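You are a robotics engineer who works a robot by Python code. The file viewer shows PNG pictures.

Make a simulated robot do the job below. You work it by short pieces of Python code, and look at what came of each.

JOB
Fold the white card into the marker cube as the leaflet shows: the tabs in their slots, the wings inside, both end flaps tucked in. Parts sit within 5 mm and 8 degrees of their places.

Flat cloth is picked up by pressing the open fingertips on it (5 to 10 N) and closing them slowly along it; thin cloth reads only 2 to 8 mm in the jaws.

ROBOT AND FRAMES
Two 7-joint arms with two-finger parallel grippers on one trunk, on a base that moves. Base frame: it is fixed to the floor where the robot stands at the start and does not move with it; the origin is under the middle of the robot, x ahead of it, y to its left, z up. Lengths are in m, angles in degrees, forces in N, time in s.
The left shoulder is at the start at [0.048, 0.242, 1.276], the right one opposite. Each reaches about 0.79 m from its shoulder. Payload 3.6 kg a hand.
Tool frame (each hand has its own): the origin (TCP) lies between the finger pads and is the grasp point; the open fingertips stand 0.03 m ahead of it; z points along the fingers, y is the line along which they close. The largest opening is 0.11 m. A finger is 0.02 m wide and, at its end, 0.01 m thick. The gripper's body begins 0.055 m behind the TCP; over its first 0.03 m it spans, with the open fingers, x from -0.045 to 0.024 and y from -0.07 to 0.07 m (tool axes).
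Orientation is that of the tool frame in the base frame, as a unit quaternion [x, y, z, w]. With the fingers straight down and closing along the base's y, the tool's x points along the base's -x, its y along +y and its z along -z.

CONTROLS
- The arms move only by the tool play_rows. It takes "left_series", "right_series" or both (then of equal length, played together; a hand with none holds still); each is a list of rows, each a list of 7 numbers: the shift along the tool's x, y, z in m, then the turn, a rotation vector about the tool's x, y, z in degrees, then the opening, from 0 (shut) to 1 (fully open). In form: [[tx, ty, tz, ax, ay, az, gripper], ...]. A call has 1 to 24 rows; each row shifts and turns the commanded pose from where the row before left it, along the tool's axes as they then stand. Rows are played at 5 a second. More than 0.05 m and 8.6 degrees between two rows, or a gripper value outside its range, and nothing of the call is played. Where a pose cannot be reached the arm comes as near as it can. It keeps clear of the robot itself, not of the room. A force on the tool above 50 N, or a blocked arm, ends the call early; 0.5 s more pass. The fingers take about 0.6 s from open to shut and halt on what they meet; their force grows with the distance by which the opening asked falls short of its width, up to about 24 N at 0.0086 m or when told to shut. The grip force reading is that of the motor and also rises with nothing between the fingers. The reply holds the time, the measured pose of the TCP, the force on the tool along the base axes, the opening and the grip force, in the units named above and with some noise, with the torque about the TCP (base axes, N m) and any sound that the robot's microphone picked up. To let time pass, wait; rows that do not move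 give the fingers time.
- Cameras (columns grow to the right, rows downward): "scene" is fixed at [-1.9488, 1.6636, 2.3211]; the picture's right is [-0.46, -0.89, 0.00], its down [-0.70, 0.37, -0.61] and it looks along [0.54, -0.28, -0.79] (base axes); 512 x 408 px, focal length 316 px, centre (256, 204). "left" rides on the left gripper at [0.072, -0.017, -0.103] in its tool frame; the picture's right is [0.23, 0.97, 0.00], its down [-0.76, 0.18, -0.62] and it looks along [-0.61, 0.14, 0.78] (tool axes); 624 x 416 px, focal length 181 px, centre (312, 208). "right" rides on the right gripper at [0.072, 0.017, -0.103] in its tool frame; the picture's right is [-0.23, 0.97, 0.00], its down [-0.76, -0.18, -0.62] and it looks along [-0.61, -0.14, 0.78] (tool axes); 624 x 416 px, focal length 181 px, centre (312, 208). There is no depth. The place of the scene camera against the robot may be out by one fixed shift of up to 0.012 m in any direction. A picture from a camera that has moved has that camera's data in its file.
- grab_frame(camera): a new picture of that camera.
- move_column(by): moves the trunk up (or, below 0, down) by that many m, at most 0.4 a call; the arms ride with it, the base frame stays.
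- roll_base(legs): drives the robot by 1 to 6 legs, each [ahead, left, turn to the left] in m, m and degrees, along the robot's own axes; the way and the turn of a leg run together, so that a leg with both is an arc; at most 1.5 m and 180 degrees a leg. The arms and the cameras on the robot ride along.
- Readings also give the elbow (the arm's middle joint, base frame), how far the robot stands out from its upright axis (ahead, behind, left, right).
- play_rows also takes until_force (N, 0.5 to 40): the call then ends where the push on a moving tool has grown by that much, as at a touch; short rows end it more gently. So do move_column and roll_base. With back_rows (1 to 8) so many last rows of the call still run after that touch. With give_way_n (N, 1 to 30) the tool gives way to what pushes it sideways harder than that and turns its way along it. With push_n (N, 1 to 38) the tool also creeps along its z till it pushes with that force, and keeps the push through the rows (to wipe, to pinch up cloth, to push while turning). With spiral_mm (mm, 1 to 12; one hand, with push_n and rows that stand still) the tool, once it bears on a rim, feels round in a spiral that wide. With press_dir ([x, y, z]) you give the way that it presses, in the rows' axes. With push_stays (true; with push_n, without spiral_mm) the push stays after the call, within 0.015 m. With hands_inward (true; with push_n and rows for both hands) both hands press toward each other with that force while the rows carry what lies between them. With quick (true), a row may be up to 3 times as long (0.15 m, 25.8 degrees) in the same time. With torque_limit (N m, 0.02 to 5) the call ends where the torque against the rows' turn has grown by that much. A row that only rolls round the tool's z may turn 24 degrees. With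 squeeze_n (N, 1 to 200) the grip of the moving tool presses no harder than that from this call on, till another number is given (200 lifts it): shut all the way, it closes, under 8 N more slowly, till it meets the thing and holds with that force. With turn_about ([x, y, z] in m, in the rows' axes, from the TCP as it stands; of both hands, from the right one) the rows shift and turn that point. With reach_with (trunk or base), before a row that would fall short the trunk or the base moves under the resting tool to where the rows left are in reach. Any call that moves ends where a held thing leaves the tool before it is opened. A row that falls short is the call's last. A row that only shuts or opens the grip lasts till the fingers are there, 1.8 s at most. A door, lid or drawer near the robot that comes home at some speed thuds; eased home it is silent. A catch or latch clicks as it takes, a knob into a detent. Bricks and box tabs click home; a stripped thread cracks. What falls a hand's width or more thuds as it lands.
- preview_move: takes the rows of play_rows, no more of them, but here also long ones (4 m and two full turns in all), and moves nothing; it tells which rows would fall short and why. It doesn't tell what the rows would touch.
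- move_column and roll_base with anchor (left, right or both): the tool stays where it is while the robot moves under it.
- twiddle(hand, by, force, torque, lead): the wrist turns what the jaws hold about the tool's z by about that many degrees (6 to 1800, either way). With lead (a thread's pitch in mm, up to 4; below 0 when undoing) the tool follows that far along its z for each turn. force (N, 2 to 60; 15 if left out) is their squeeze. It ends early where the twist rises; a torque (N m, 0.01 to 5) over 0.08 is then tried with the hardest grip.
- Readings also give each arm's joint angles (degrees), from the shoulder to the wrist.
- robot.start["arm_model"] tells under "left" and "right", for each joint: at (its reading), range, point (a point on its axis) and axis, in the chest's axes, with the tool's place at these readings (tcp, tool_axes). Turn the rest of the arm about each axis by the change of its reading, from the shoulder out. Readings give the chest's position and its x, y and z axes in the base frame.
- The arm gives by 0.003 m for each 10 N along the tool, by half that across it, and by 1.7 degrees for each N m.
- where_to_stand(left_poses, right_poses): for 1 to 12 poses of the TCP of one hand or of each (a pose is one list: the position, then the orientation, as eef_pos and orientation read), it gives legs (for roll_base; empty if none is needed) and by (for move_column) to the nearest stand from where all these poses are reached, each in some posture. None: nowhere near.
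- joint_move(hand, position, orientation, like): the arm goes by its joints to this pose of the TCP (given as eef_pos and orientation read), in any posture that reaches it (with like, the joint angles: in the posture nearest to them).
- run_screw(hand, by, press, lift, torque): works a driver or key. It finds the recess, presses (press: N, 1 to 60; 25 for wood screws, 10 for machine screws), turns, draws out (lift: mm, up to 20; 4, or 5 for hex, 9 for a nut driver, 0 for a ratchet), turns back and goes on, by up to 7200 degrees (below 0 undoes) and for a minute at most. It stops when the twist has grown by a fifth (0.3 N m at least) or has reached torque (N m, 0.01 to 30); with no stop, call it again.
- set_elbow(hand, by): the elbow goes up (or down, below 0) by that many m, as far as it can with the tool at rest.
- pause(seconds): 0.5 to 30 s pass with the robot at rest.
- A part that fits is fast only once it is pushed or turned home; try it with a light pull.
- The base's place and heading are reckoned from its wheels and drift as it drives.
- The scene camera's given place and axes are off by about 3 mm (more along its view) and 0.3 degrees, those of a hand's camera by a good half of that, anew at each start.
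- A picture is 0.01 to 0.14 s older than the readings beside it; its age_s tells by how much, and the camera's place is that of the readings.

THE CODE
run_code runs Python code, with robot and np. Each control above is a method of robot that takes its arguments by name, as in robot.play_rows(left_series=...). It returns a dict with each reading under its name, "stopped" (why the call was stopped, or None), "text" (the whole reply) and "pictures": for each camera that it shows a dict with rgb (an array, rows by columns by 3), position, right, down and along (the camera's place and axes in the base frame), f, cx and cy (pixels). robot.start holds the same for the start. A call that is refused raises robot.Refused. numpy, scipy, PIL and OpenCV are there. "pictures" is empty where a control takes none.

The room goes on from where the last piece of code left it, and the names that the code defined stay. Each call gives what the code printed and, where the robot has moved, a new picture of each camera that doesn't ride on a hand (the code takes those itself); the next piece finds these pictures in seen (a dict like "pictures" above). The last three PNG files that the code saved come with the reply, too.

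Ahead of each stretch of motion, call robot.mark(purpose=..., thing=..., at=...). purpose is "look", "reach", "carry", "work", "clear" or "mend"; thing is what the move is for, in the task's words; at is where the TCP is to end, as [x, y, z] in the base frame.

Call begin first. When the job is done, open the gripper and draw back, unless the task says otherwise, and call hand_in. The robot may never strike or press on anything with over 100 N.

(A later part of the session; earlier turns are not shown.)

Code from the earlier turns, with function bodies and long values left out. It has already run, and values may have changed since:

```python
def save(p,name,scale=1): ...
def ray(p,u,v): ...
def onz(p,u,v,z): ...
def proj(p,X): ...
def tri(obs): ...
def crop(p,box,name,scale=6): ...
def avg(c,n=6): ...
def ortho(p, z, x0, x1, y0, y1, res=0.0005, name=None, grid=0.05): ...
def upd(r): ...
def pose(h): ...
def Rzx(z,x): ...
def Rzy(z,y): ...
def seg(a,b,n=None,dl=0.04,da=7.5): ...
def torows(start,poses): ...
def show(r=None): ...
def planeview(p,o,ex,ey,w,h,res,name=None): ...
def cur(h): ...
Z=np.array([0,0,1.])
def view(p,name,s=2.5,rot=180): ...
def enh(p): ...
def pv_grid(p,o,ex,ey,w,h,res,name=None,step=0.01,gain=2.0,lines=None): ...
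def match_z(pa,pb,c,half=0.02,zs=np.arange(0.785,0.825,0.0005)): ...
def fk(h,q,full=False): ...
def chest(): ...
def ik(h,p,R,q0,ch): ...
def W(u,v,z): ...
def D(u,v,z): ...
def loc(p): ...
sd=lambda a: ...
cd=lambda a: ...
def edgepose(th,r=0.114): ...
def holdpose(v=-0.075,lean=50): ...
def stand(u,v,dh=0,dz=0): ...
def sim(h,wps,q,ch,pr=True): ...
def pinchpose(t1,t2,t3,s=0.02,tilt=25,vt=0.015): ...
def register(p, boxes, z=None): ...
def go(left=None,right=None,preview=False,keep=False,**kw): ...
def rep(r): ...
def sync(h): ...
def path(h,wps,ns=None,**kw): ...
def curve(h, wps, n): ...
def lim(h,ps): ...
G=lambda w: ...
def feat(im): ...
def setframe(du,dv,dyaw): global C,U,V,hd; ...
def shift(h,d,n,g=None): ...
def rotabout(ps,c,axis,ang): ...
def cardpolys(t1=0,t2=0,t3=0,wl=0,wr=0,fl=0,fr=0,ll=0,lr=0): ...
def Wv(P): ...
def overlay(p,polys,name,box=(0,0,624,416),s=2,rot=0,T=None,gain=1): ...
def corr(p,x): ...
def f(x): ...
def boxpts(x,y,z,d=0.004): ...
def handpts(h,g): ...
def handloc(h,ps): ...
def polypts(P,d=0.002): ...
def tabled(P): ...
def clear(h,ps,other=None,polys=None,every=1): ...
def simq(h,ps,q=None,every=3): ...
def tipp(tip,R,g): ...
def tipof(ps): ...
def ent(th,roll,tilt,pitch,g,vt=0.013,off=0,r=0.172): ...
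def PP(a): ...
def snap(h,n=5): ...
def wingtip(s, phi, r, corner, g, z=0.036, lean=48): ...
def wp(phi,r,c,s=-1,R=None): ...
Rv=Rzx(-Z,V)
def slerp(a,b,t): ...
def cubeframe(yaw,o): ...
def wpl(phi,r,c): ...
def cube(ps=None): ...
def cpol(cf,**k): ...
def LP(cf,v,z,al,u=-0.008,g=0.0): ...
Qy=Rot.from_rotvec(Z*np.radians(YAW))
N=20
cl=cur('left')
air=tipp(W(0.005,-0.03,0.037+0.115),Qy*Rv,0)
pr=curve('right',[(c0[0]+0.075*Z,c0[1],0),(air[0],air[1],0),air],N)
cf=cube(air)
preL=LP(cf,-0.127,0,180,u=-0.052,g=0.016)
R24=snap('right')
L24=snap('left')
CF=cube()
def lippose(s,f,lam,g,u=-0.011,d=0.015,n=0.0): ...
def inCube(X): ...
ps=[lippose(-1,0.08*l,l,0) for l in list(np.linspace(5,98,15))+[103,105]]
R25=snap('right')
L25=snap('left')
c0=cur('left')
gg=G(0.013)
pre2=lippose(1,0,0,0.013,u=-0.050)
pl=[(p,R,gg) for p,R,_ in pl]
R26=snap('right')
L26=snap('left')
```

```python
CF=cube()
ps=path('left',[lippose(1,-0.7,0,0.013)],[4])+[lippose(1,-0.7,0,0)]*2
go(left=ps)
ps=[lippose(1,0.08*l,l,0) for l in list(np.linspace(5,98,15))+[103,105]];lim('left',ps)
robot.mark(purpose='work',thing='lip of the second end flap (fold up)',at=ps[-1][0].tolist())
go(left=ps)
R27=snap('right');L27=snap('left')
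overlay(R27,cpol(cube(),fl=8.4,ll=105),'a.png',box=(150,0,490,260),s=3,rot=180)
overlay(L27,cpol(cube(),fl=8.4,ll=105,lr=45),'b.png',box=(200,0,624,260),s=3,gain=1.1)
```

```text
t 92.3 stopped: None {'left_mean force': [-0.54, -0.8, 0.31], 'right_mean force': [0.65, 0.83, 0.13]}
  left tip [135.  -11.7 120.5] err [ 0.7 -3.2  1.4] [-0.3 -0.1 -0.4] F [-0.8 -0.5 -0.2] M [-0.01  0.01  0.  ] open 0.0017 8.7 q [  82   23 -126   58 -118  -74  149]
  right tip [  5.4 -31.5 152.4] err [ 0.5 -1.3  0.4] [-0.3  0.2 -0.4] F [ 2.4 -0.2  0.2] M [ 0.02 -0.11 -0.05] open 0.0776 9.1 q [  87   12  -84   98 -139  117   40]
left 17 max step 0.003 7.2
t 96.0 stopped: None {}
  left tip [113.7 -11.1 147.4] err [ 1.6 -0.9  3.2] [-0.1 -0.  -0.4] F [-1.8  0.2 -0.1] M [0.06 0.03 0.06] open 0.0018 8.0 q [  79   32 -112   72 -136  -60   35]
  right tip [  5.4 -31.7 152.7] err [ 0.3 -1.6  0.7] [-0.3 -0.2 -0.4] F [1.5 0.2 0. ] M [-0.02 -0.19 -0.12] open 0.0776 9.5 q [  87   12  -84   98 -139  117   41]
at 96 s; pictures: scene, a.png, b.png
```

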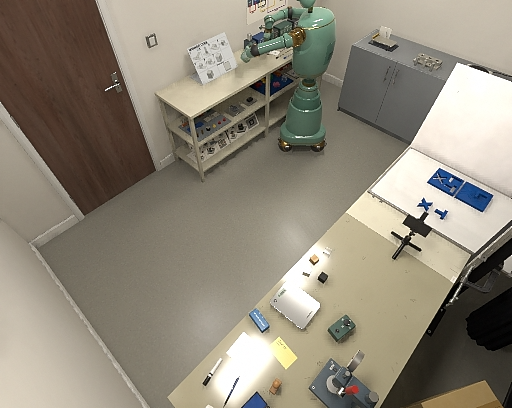

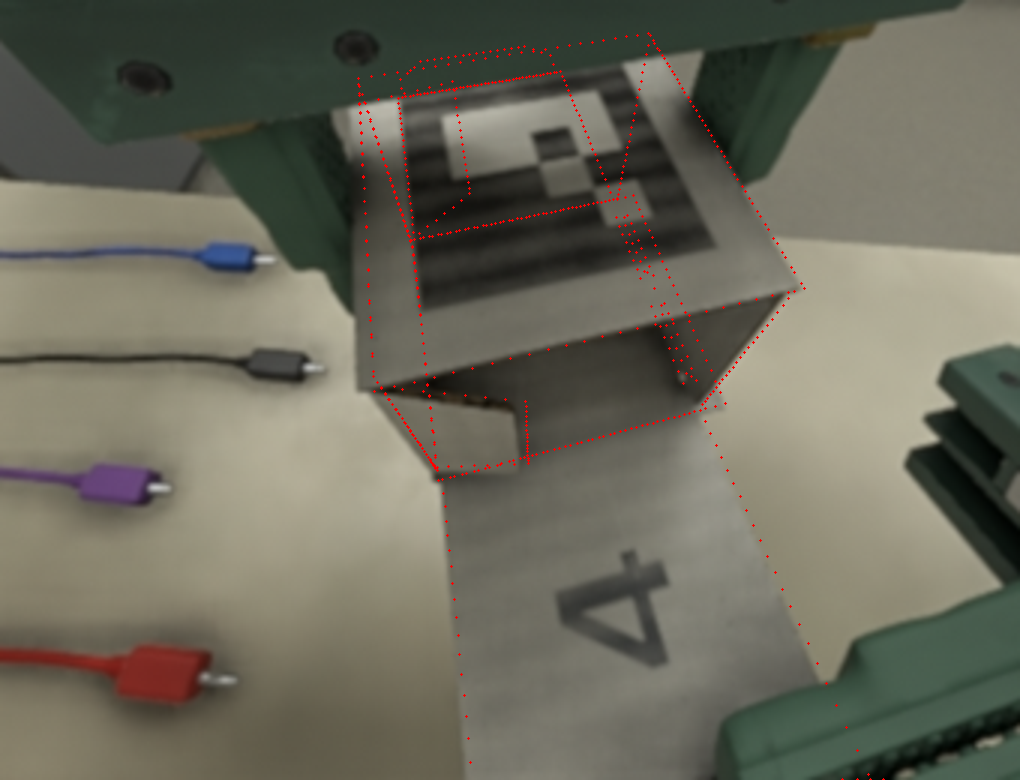

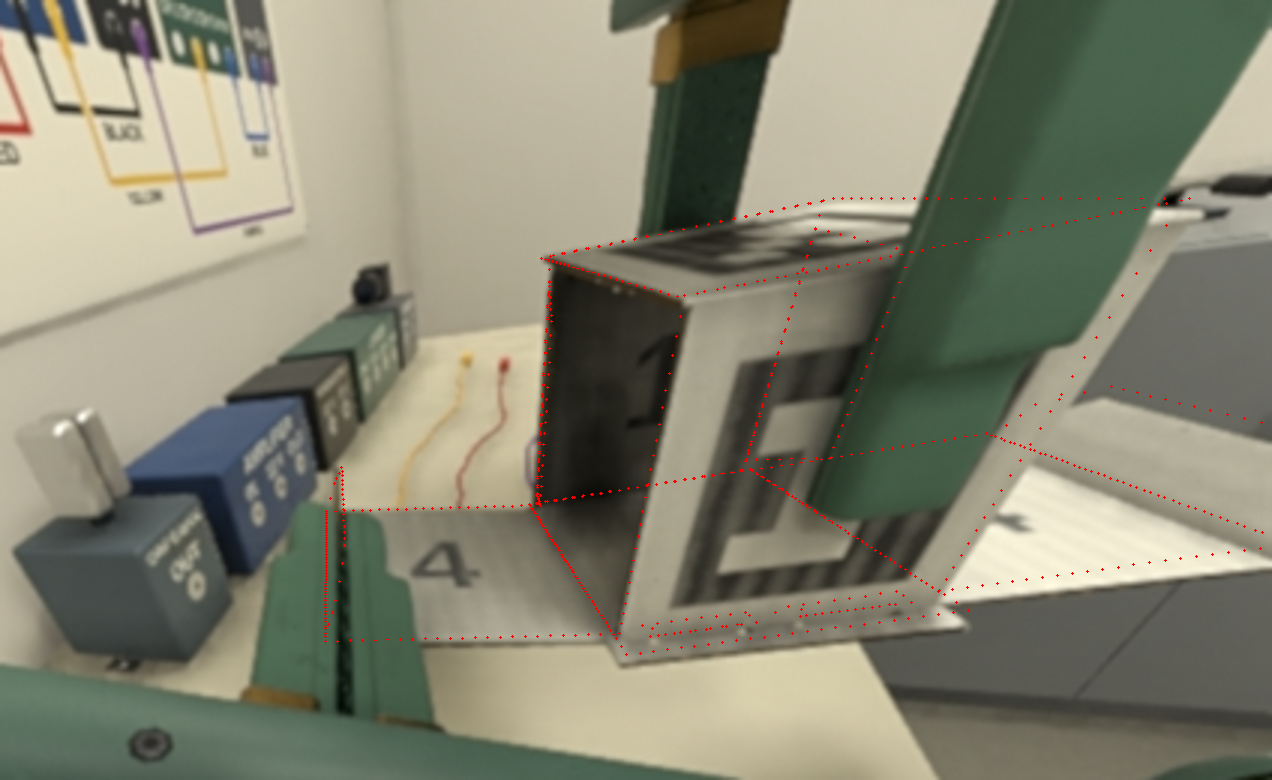

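```python
from scipy.optimize import brentq
OFF=np.array([-0.0015,-0.0035]);HW=0.0097;GV=0.025
e2=lambda a:np.array([cd(a),sd(a)]);n2=lambda a:np.array([sd(a),-cd(a)])
def bars(s,P2,c,u=-0.011,back=0.0):
    ctr=P2-GV/2*e2(c)-(HW+back)*e2(c+90)
    al=c+90 if s>0 else 270-c
    return LP(CF,s*(0.038+ctr[0])+OFF[0],ctr[1]+OFF[1],al,u=u,g=GV)
def vgeo(f,lam,d2=0.013):
    P2=0.074*e2(f)+d2*e2(f+lam)+0.00075*n2(f+lam)
    P1=lambda d:(0.074-d)*e2(f)+0.00075*n2(f)
    d1=brentq(lambda d:np.linalg.norm(P2-P1(d))-GV,0,0.05);v=P2-P1(d1)
    return P2,np.degrees(np.arctan2(v[1],v[0]))
def vb(s,f,lam,d2=0.013,**k): return bars(s,*vgeo(f,lam,d2),**k)
c0=cur('left')
v0=vb(1,0,43,back=0.005)
pl=[(c0[0],c0[1],gg)]+[(p,R,gg) for p,R,_ in path('left',[LP(CF,0.109,0.024,114,u=-0.046)],[2])]
a=pl[-1]
pl+=[LP(CF,0.114,0.006,114,u=-0.054,g=0.02),vb(1,0,43,back=0.005,u=-0.05),vb(1,0,43,back=0.005,u=-0.036),vb(1,0,43,back=0.005,u=-0.021),v0]
lim('left',pl);clear('left',pl,polys=cpol(CF,fl=0,ll=43))
robot.mark(purpose='reach',thing='second end flap',at=v0[0].tolist())
go(left=pl)
R28=snap('right');L28=snap('left')
overlay(R28,cpol(cube(),fl=0,ll=43),'a.png',box=(150,0,490,260),s=3,rot=180)
overlay(L28,cpol(cube(),fl=0,ll=43,lr=43),'b.png',box=(240,0,624,260),s=4,gain=1.1)
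```

```text
left 8 max step 0.02 2.7
 0 table [123, 78, 172] other 61 leaf 111 {'fl': 5, 'll': 8}
 1 table [123, 77, 171] other 77 leaf 105 {'fl': 8, 'll': 8}
 2 table [122, 76, 171] other 82 leaf 101 {'fl': 12, 'll': 14}
 3 table [103, 58, 153] other 89 leaf 87 {'fl': 17, 'll': 19}
 4 table [83, 41, 134] other 95 leaf 78 {'fl': 15, 'll': 16}
 5 table [84, 41, 134] other 92 leaf 81 {'fl': 9, 'll': 7}
 6 table [84, 41, 134] other 87 leaf 87 {'fl': 9, 'll': 7}
 7 table [84, 41, 134] other 81 leaf 91 {'fl': 6, 'll': 5}
t 98.4 stopped: None {}
  left tip [123.1 -10.7 107.8] err [ 1.3 -0.9  1.4] [-0.1 -0.1 -0.3] F [ 0.8 -1.  -0.3] M [-0.01 -0.01  0.04] open 0.0251 0.1 q [  75   27 -112   60 -135  -68   39]
  right tip [  4.8 -31.6 152.6] err [-0.2 -1.4  0.6] [-0.3  0.1 -0.3] F [-0.4  0.7  0.2] M [ 0.02  0.03 -0.01] open 0.0776 9.1 q [  87   12  -84   98 -138  117   40]
at 98 s; pictures: scene, a.png, b.png
```

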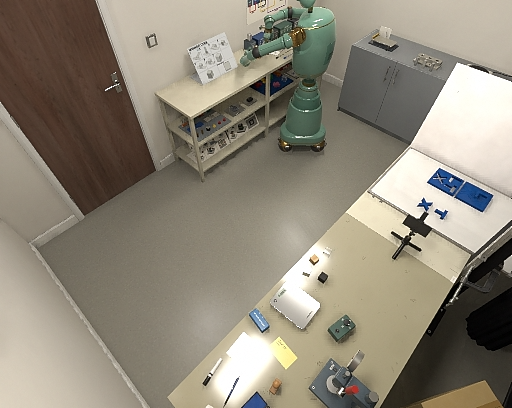

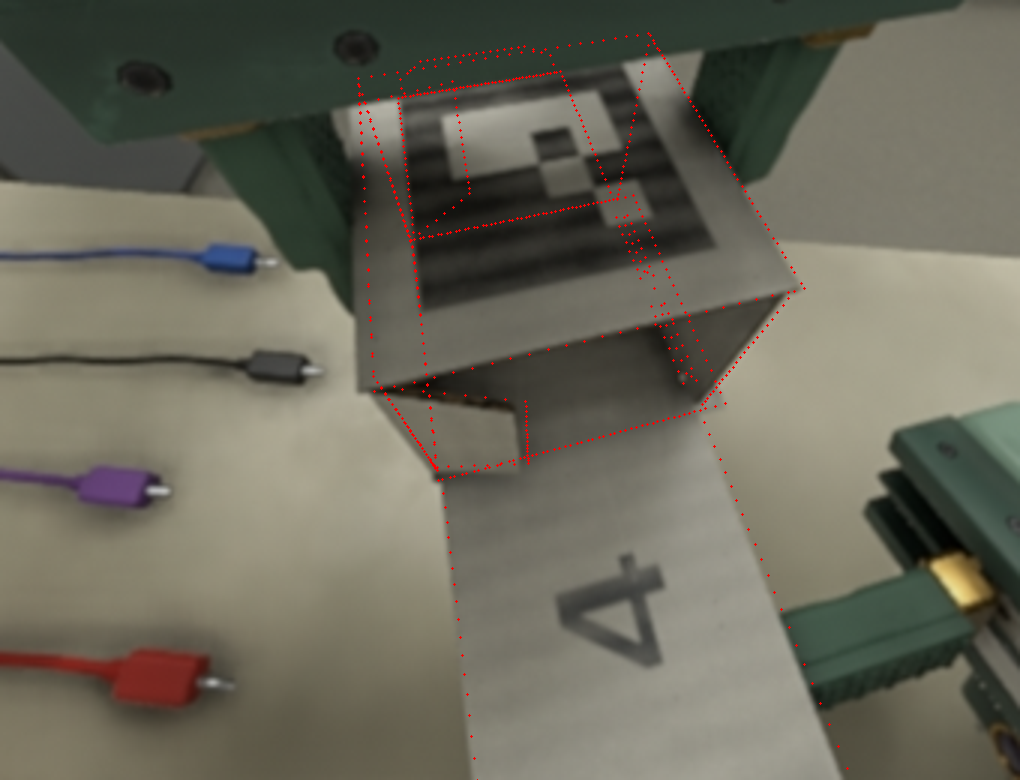

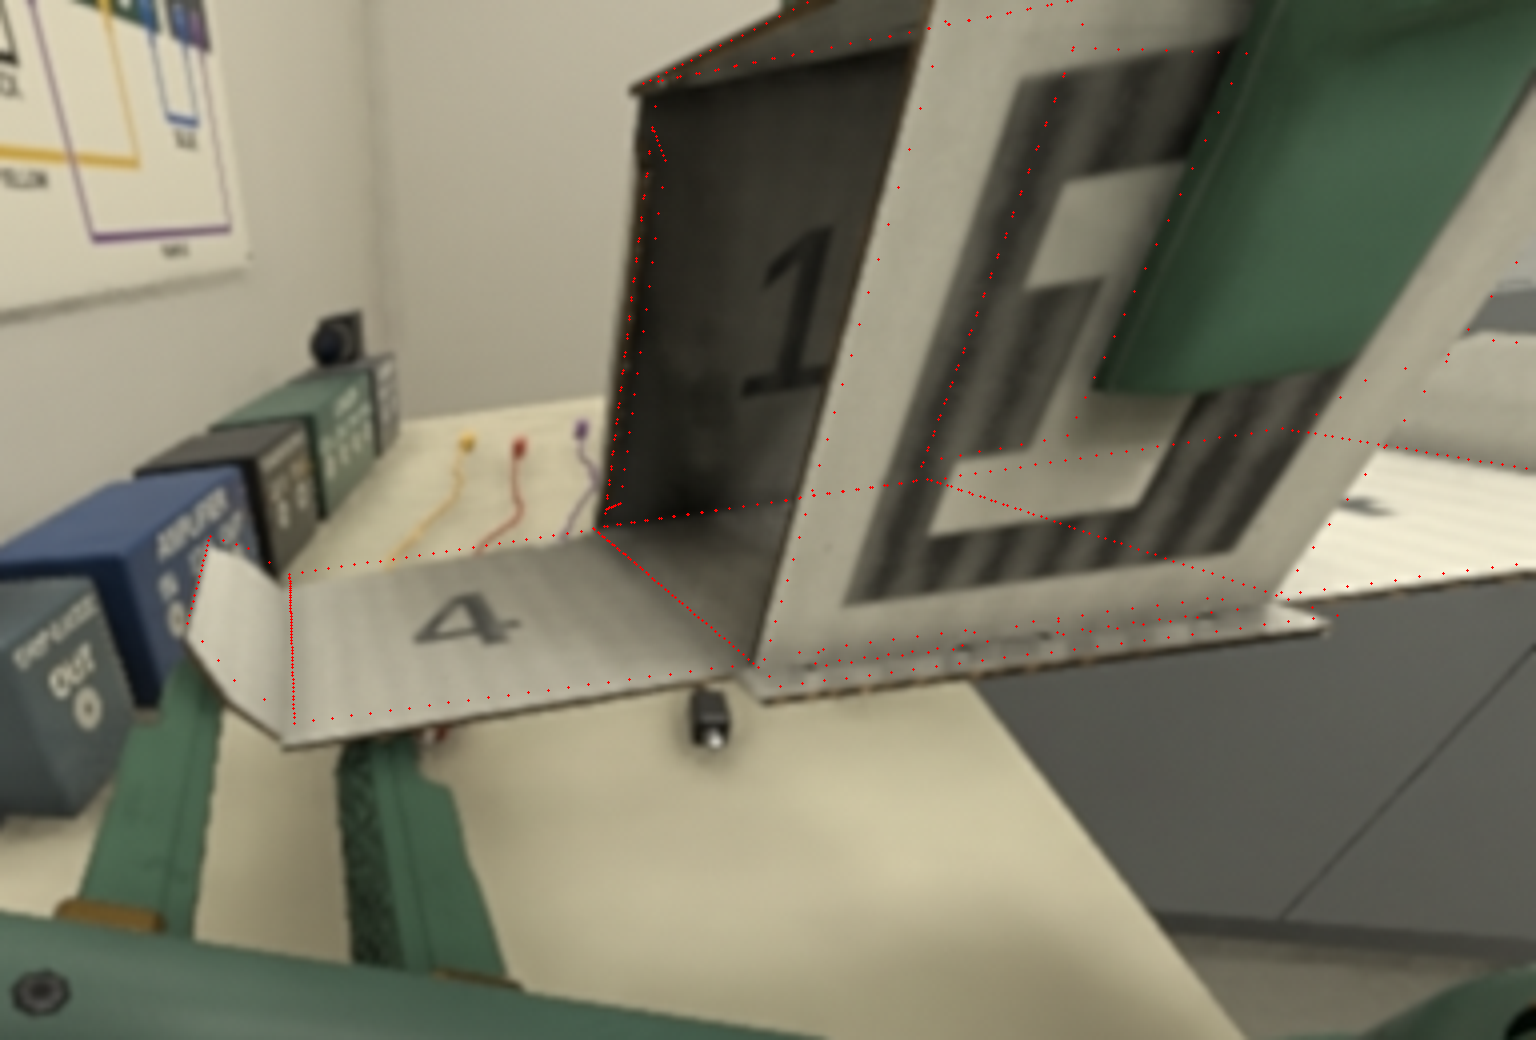

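```python
OFF=np.array([-0.0005,-0.003])
FL=[(0,43),(5,43),(11,43),(17,43),(23,43),(29,44),(35,46),(40,50),(44,56),(47,64),(50,72),(53,80),(56,88),(58.5,95),(61,101),(63,105),(65,106)]
ps=[vb(1,*a) for a in FL];lim('left',ps)
clear('left',ps+[vb(1,78,106)],polys=[cpol(CF,fl=f,ll=l) for f,l in FL+[(78,106)]],every=4)
go(left=ps+[vb(1,78,106)],preview=True)
robot.mark(purpose='work',thing='second end flap (fold up and tuck in)',at=vb(1,78,106)[0].tolist())
go(left=ps)
R29=snap('right');L29=snap('left')
overlay(R29,cpol(cube(),fl=65,ll=106),'a.png',box=(150,0,490,260),s=3,rot=180)
overlay(L29,cpol(cube(),fl=65,ll=106,lr=43),'b.png',box=(180,20,460,250),s=5,gain=1.1,rot=-90)
```

```text
left 17 max step 0.008 6.8
 0 table [89, 46, 139] other 78 leaf 94 {'fl': 2, 'll': 2}
 4 table [113, 67, 164] other 75 leaf 118 {'fl': 1, 'll': 1}
 8 table [135, 95, 178] other 68 leaf 146 {'fl': 1, 'll': 0}
12 table [145, 113, 171] other 51 leaf 151 {'fl': 1, 'll': 0}
16 table [145, 112, 160] other 42 leaf 159 {'p2': 14, 'p3': 15, 'fl': 1, 'll': 0}
17 table [149, 115, 144] other 22 leaf 172 {'p2': 0, 'p3': 0, 'fl': 1, 'll': 0}
preview 18 every row is in reach
t 102.1 stopped: None {}
  left tip [ 75.  -13.6 175.4] err [ 1.2 -0.4  0.7] [-0.3  0.2 -0.1] F [0.9 0.6 1.4] M [-0.07  0.01 -0.03] open 0.0256 0.7 q [  79   41 -106   88 -144  -48  -42]
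  right tip [  5.4 -31.  150.9] err [ 0.6 -0.8 -1.1] [-0.5  0.4 -0.3] F [-0.6 -0.4 -1.7] M [-0.05  0.09  0.02] open 0.0775 8.8 q [  87   12  -84   98 -138  117   40]
at 102 s; pictures: scene, a.png, b.png
```

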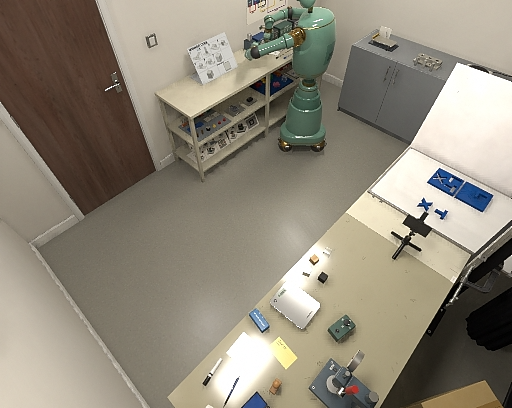

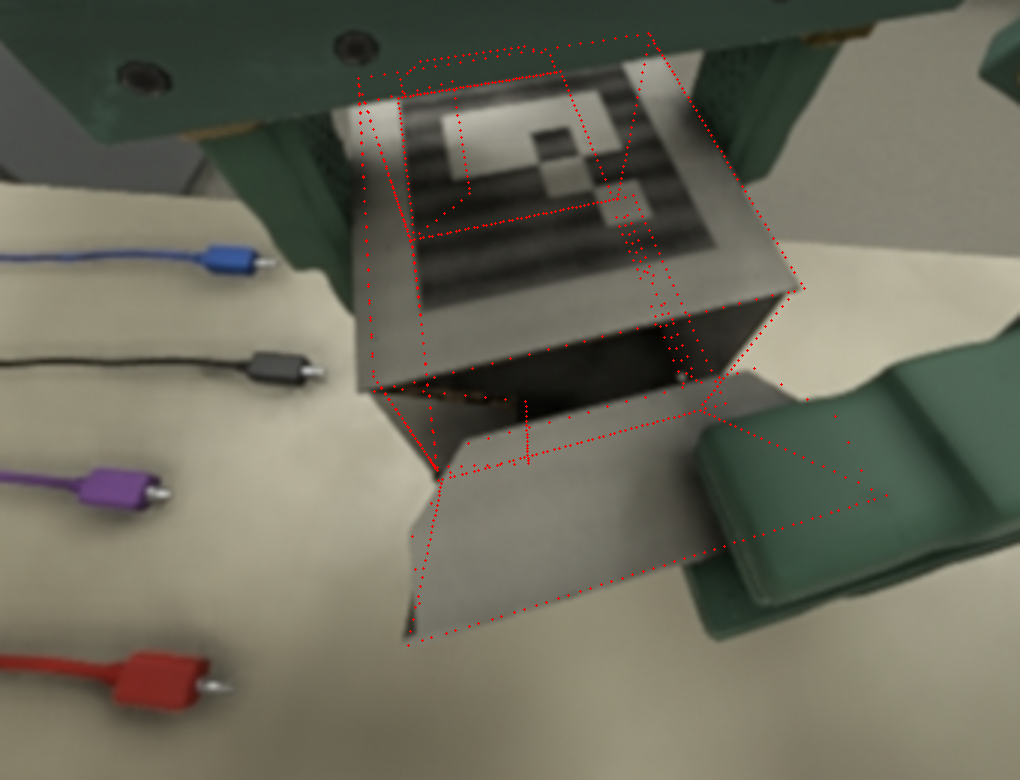

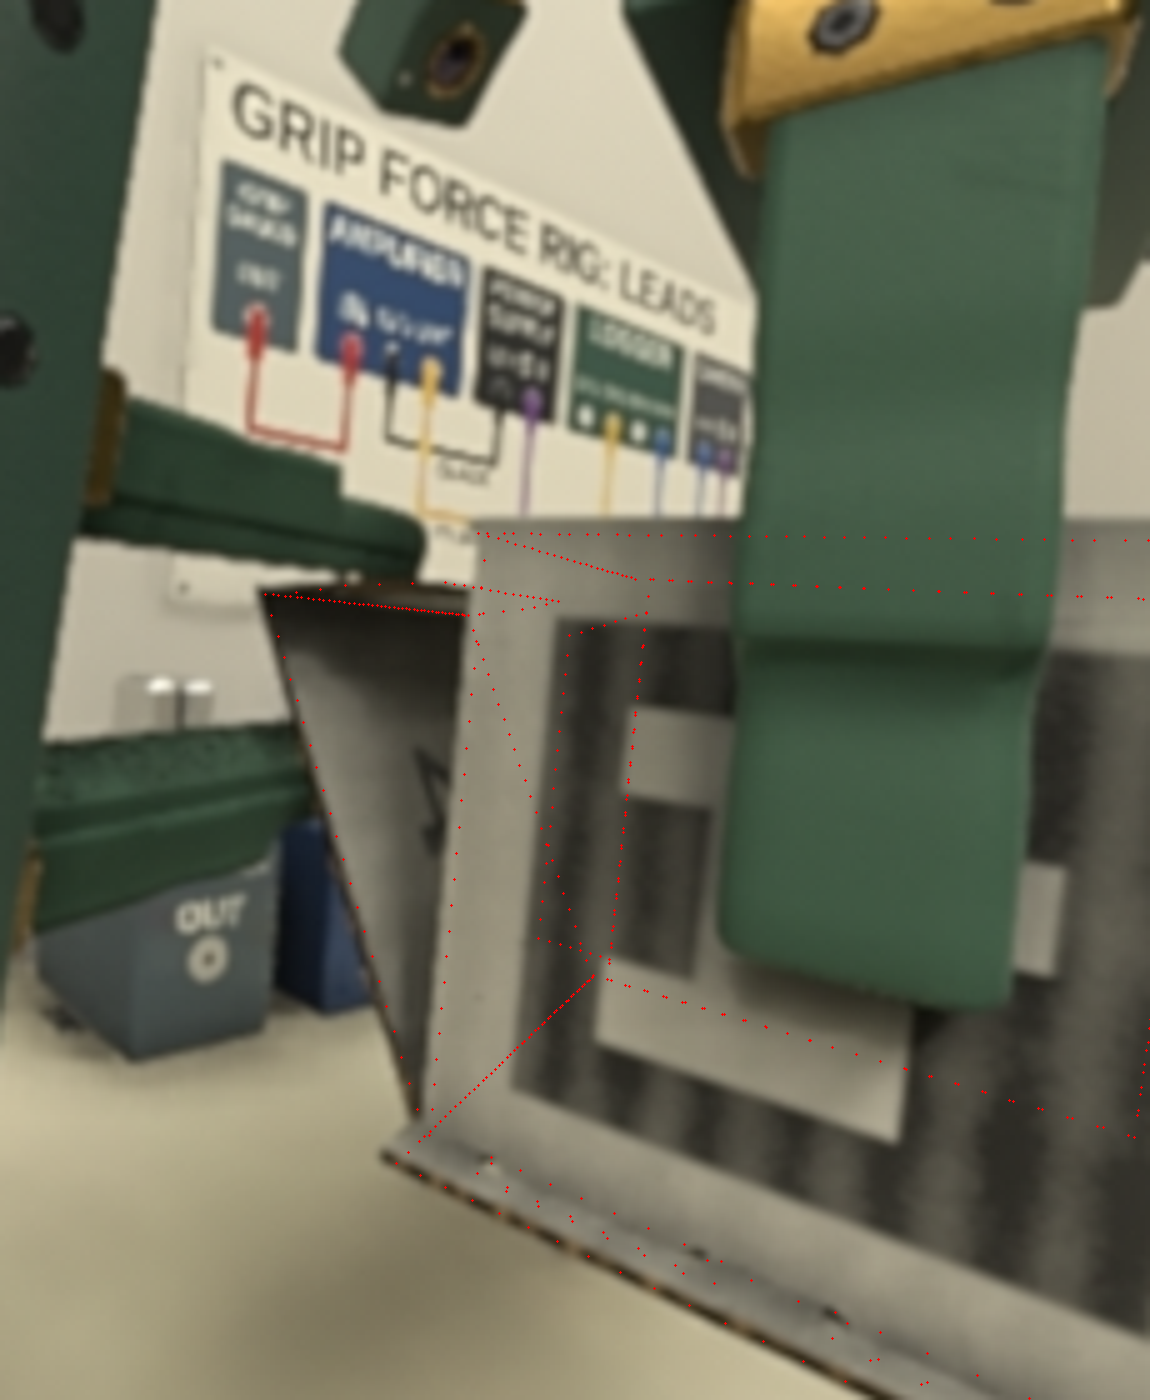

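```python
ENT=[(69,106,.013),(73,106,.013),(76,105,.012),(79,101,.0095)]
ps=[vb(1,*a,u=-0.011-0.0008*(i+1)) for i,a in enumerate(ENT)]
go(left=ps)
R30=snap('right');L30=snap('left')
overlay(R30,cpol(cube(),fl=79,ll=101,wl=82),'a.png',box=(150,0,490,260),s=3,rot=180)
overlay(L30,cpol(cube(),fl=79,ll=101,lr=43),'b.png',box=(180,20,460,250),s=4,gain=1.1,rot=-90)
```

```text
t 103.4 stopped: None {}
  left tip [ 63.1 -12.6 180.8] err [ 2.7 -1.6  1.6] [-0.4 -0.2 -0.4] F [ 1.  -2.9  1.7] M [-0.02  0.01  0.05] open 0.026 1.9 q [  80   42 -108   92 -142  -47  -51]
  right tip [  4.8 -30.5 152. ] err [-0.  -0.3 -0. ] [-0.5  0.2  0.1] F [-1.4  2.4 -0.8] M [-0.03  0.1   0.14] open 0.0775 8.5 q [  87   12  -84   98 -138  117   40]
at 103 s; pictures: scene, a.png, b.png
```

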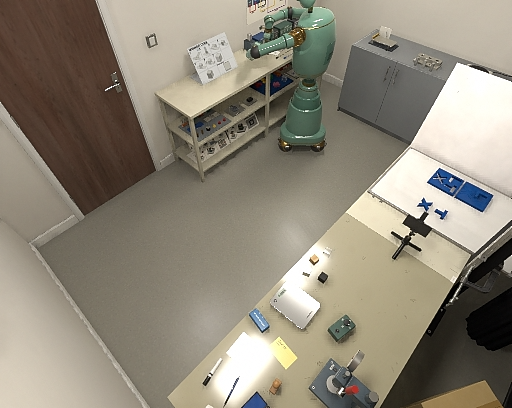

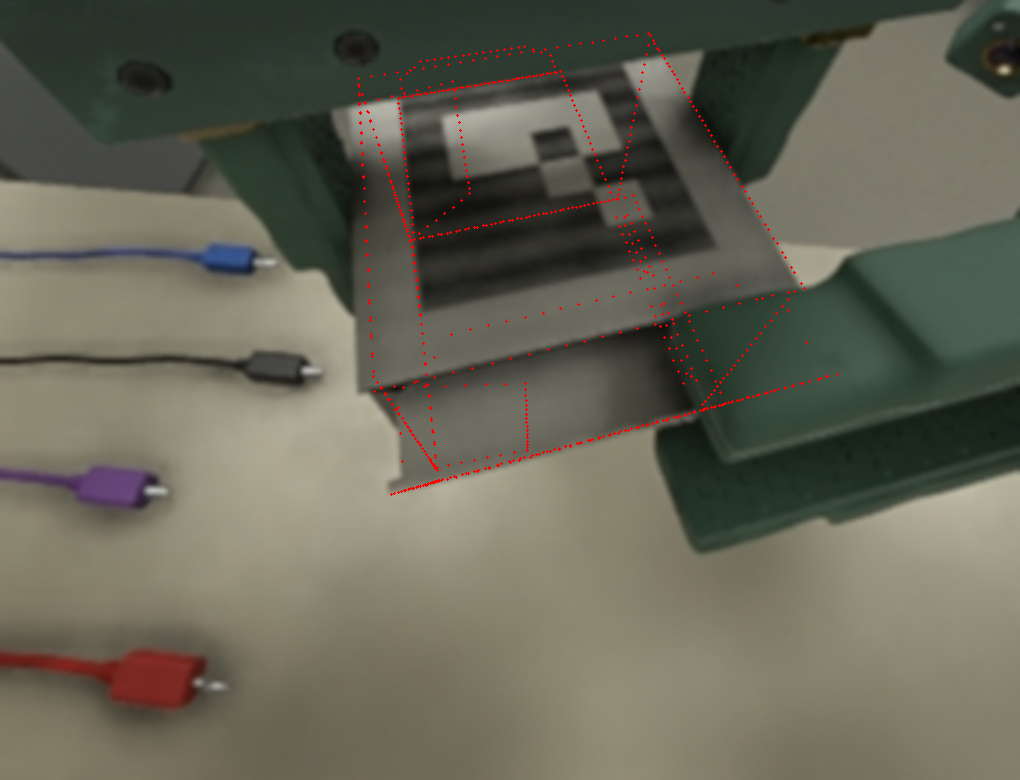

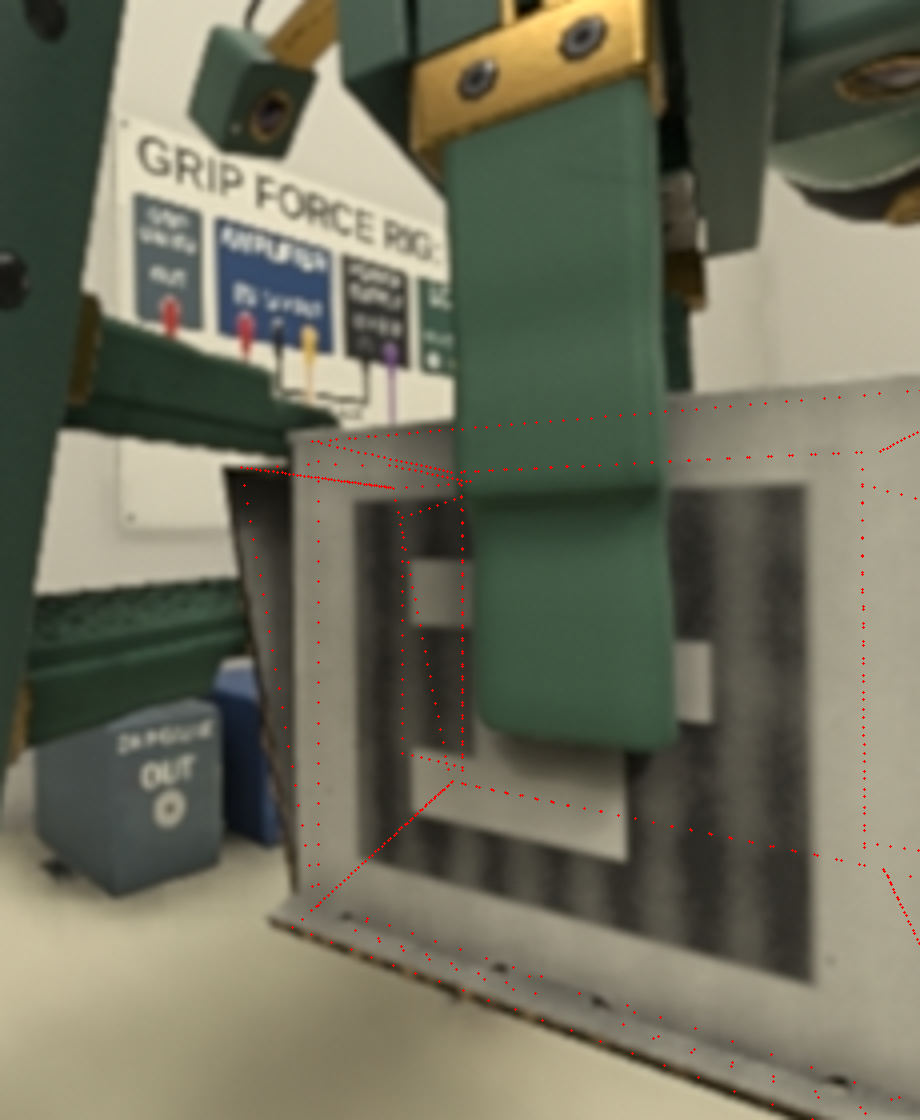

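```python
FIN=[((5,75.5),99),((5,77.5),94),((4.5,79),89),((4,79.5),85),((2.7,79.5),85),((1.5,79.5),85),((0.3,79.5),85),((-0.9,79.5),85),((-2,79.5),85)]
ps=[bars(1,np.array(p)/1000,c,u=-0.0135) for p,c in FIN];lim('left',ps)
clear('left',ps[-1:])
go(left=ps,until_force=6)
R31=snap('right');L31=snap('left')
overlay(R31,{},'a.png',box=(150,0,490,260),s=4,rot=180)
overlay(L31,{},'b.png',box=(180,20,460,250),s=4,gain=1.1,rot=-90)
```

```text
left 9 max step 0.002 5.0
 0 table [153, 119, 185] other 23 leaf 187
t 105.4 stopped: stopped in row 8 (left hand): the force on the tool changed by as much as was asked; the commanded pose now lies on the row's line, as far along as the tool got {'stopped in row 8 (left hand)': "the force on the tool changed by as much as was asked; the commanded pose now lies on the row's line, as far along as the tool got"}
  left tip [ 56.4 -11.4 181.7] err [0. 0. 0.] [0. 0. 0.] F [ 0.9  1.  -0.2] M [ 0.05 -0.02  0.  ] open 0.0254 1.2 q [  82   43 -111   94 -138  -47  -36]
  right tip [  4.1 -30.5 154.4] err [-0.8 -0.5  2.4] [-0.1  0.2  0.3] F [-0.7 -0.3  0.8] M [0.05 0.02 0.02] open 0.0775 9.0 q [  87   12  -84   98 -138  117   40]
at 105 s; pictures: scene, a.png, b.png
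```

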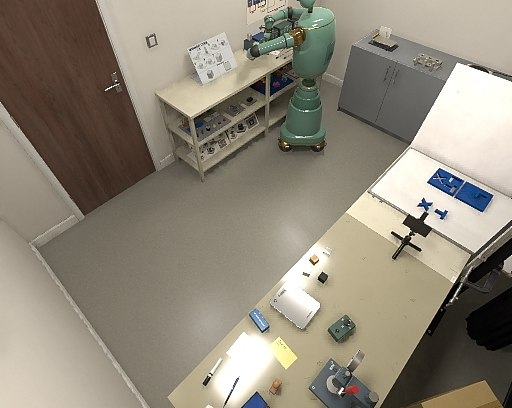

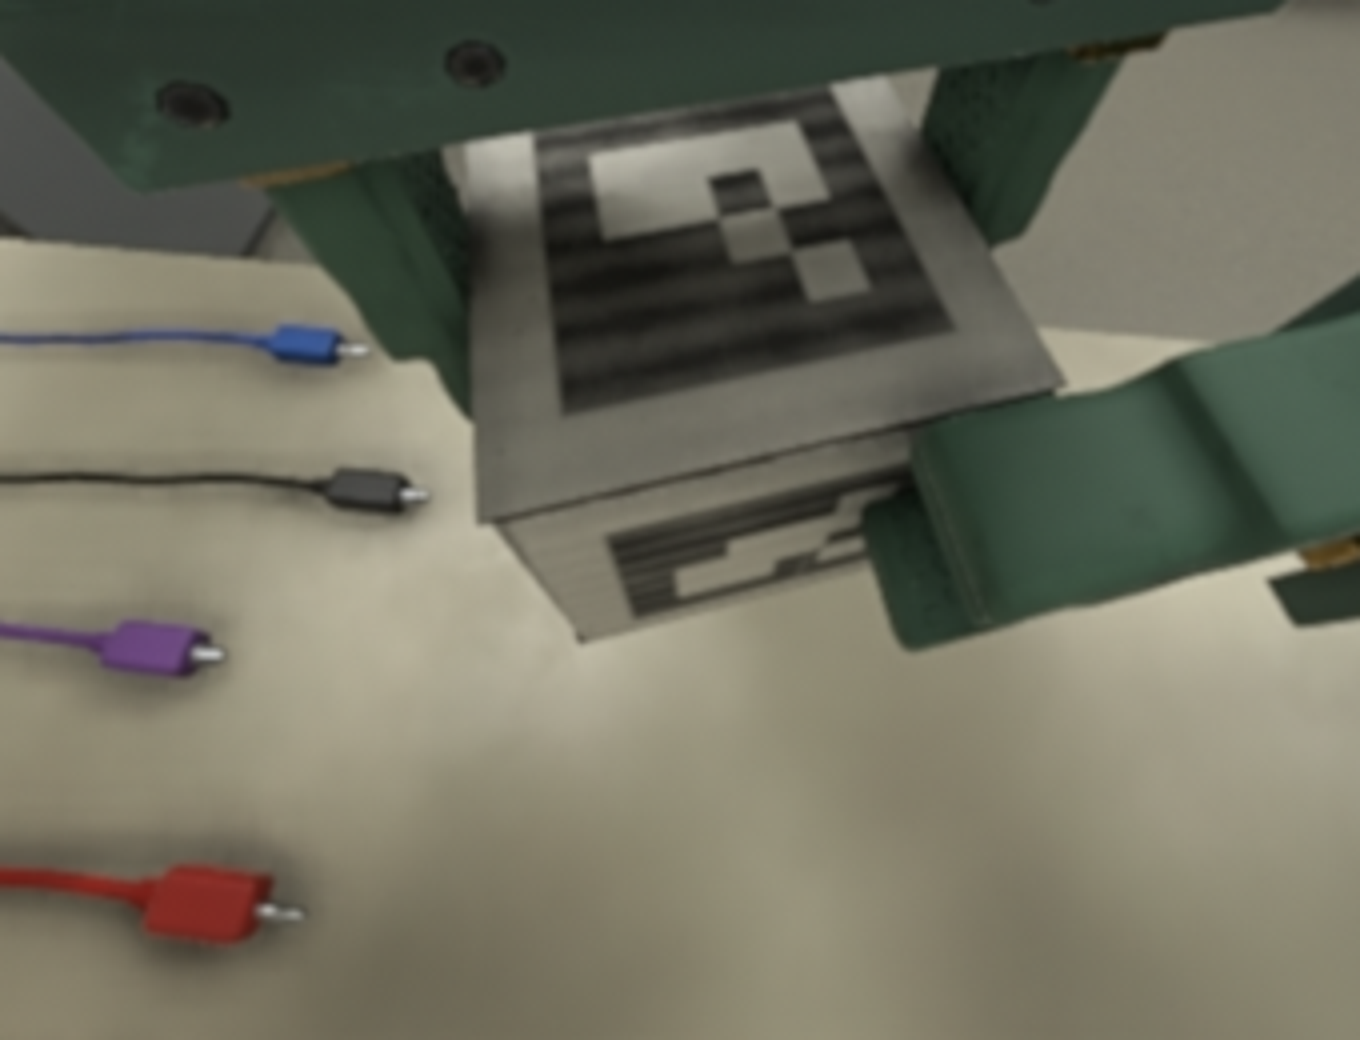

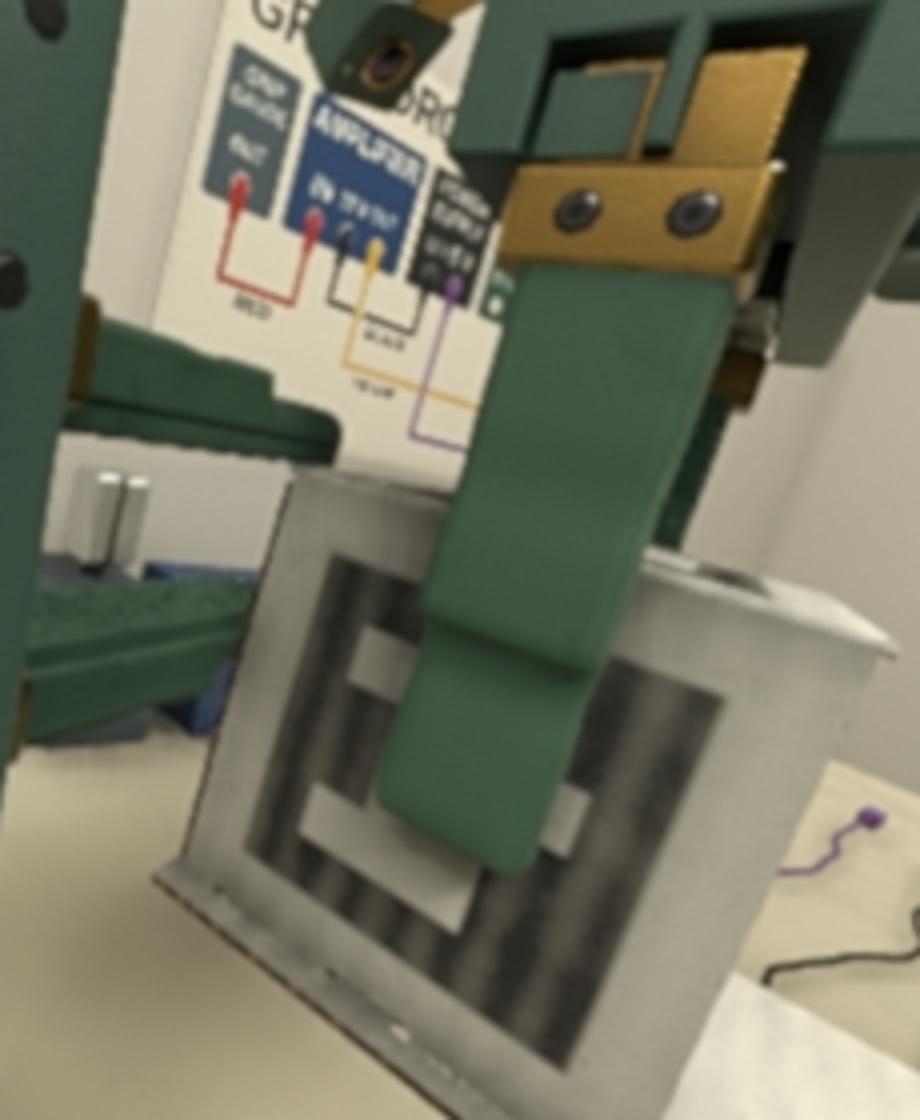

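```python
OFF=np.array([-0.0005,-0.001])
pre3=vb(-1,0,43,back=0.006,u=-0.05)
pl=curve('left',[LP(CF,0.066,0.06,180,u=-0.09),LP(CF,0.02,0.03,205,u=-0.085),LP(CF,-0.115,-0.012,245,u=-0.075),pre3],14)
pl=[(p,R,G(GV)) for p,R,_ in pl]+[vb(-1,0,43,back=0.006,u=u) for u in (-0.037,-0.024,-0.013)]
lim('left',pl);clear('left',pl,polys=cpol(CF,fl=90,ll=90,wl=90,lr=43))
go(left=pl[1::2]+[vb(-1,*a) for a in FL[::2]]+[bars(-1,np.array([0,.0795]),85)],preview=True)
robot.mark(purpose='reach',thing='first end flap',at=pl[-1][0].tolist())
go(left=pl)
R32=snap('right');L32=snap('left')
overlay(R32,{},'a.png',box=(150,0,490,260),s=4,rot=180)
overlay(L32,cpol(cube(),fl=90,ll=90,wl=90,lr=43),'b.png',box=(180,20,460,270),s=4,gain=1.1,rot=180)
```

```text
left 17 max step 0.025 8.8
 0 table [152, 119, 182] other 32 leaf 177 {'p2': 5, 'p3': 4, 'fl': 3, 'll': 5}
 1 table [150, 118, 177] other 34 leaf 174 {'p2': 6, 'p3': 6, 'fl': 6, 'll': 8}
 2 table [145, 113, 168] other 30 leaf 171 {'p2': 16, 'p3': 16, 'fl': 17, 'll': 19}
 3 table [139, 106, 155] other 24 leaf 172 {}
 4 table [131, 98, 139] other 19 leaf 177 {}
 5 table [122, 88, 121] other 23 leaf 187 {}
 6 table [113, 79, 106] other 28 leaf 202 {}
 7 table [104, 72, 95] other 33 leaf 220 {}
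 8 table [96, 66, 91] other 47 leaf 240 {}
 9 table [90, 62, 91] other 61 leaf 259 {}
10 table [86, 60, 92] other 74 leaf 277 {}
11 table [83, 59, 94] other 84 leaf 289 {}
12 table [83, 59, 95] other 90 leaf 296 {'fr': 19}
13 table [83, 60, 93] other 91 leaf 298 {'fr': 15, 'lr': 16}
14 table [82, 59, 90] other 85 leaf 299 {'fr': 7, 'lr': 7}
15 table [82, 59, 86] other 74 leaf 300 {'fr': 7, 'lr': 7}
16 table [82, 59, 82] other 65 leaf 301 {'fr': 6, 'lr': 7}
preview 18 every row is in reach
Traceback (most recent call last):
  File "code45", line 9, in <module>
    go(left=pl)
    ~~^^^^^^^^^
  File "code11", line 35, in go
    r=upd(robot.play_rows(**{h+'_series':S[h][i:i+m] for h in S},**kw))
          ~~~~~~~~~~~~~~~^^^^^^^^^^^^^^^^^^^^^^^^^^^^^^^^^^^^^^^^^^^^^
Refused: row 8 steps farther than a row can; nothing moved
at 105 s; pictures: scene
```

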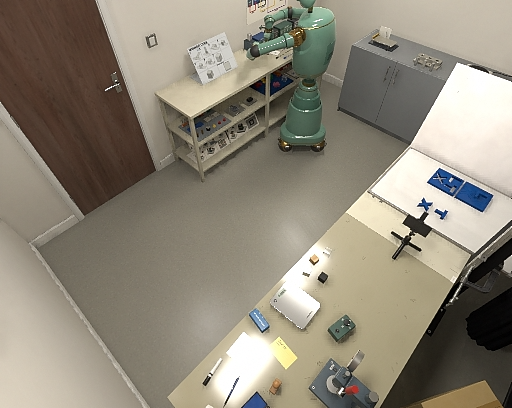

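```python
pl=curve('left',[LP(CF,0.066,0.06,180,u=-0.095),LP(CF,0.02,0.03,205,u=-0.088),LP(CF,-0.115,-0.012,245,u=-0.075),pre3],16)
pl=[(p,R,G(GV)) for p,R,_ in pl]+[vb(-1,0,43,back=0.006,u=u) for u in (-0.037,-0.024,-0.013)]
lim('left',pl)
robot.mark(purpose='reach',thing='first end flap',at=pl[-1][0].tolist())
go(left=pl)
R32=snap('right');L32=snap('left')
overlay(R32,{},'a.png',box=(150,0,490,260),s=4,rot=180)
overlay(L32,cpol(cube(),fl=90,ll=90,wl=90,lr=43),'b.png',box=(180,20,460,270),s=4,gain=1.1,rot=180)
```

```text
left 19 max step 0.022 7.7
t 109.7 stopped: None {}
  left tip [-108.6  -28.5  103.6] err [-0.2 -1.2  0.3] [ 0.  -0.  -0.5] F [-1.  -0.8  0.3] M [ 0.02  0.03 -0.04] open 0.0251 0.0 q [  53   50 -101  113 -147  -31 -137]
  right tip [  4.  -31.1 154.8] err [-0.9 -1.   2.8] [-0.1  0.2  0.3] F [-1.3 -0.1  0.3] M [-0.    0.01 -0.01] open 0.0775 9.0 q [  87   12  -84   98 -138  117   40]
at 110 s; pictures: scene, a.png, b.png
```

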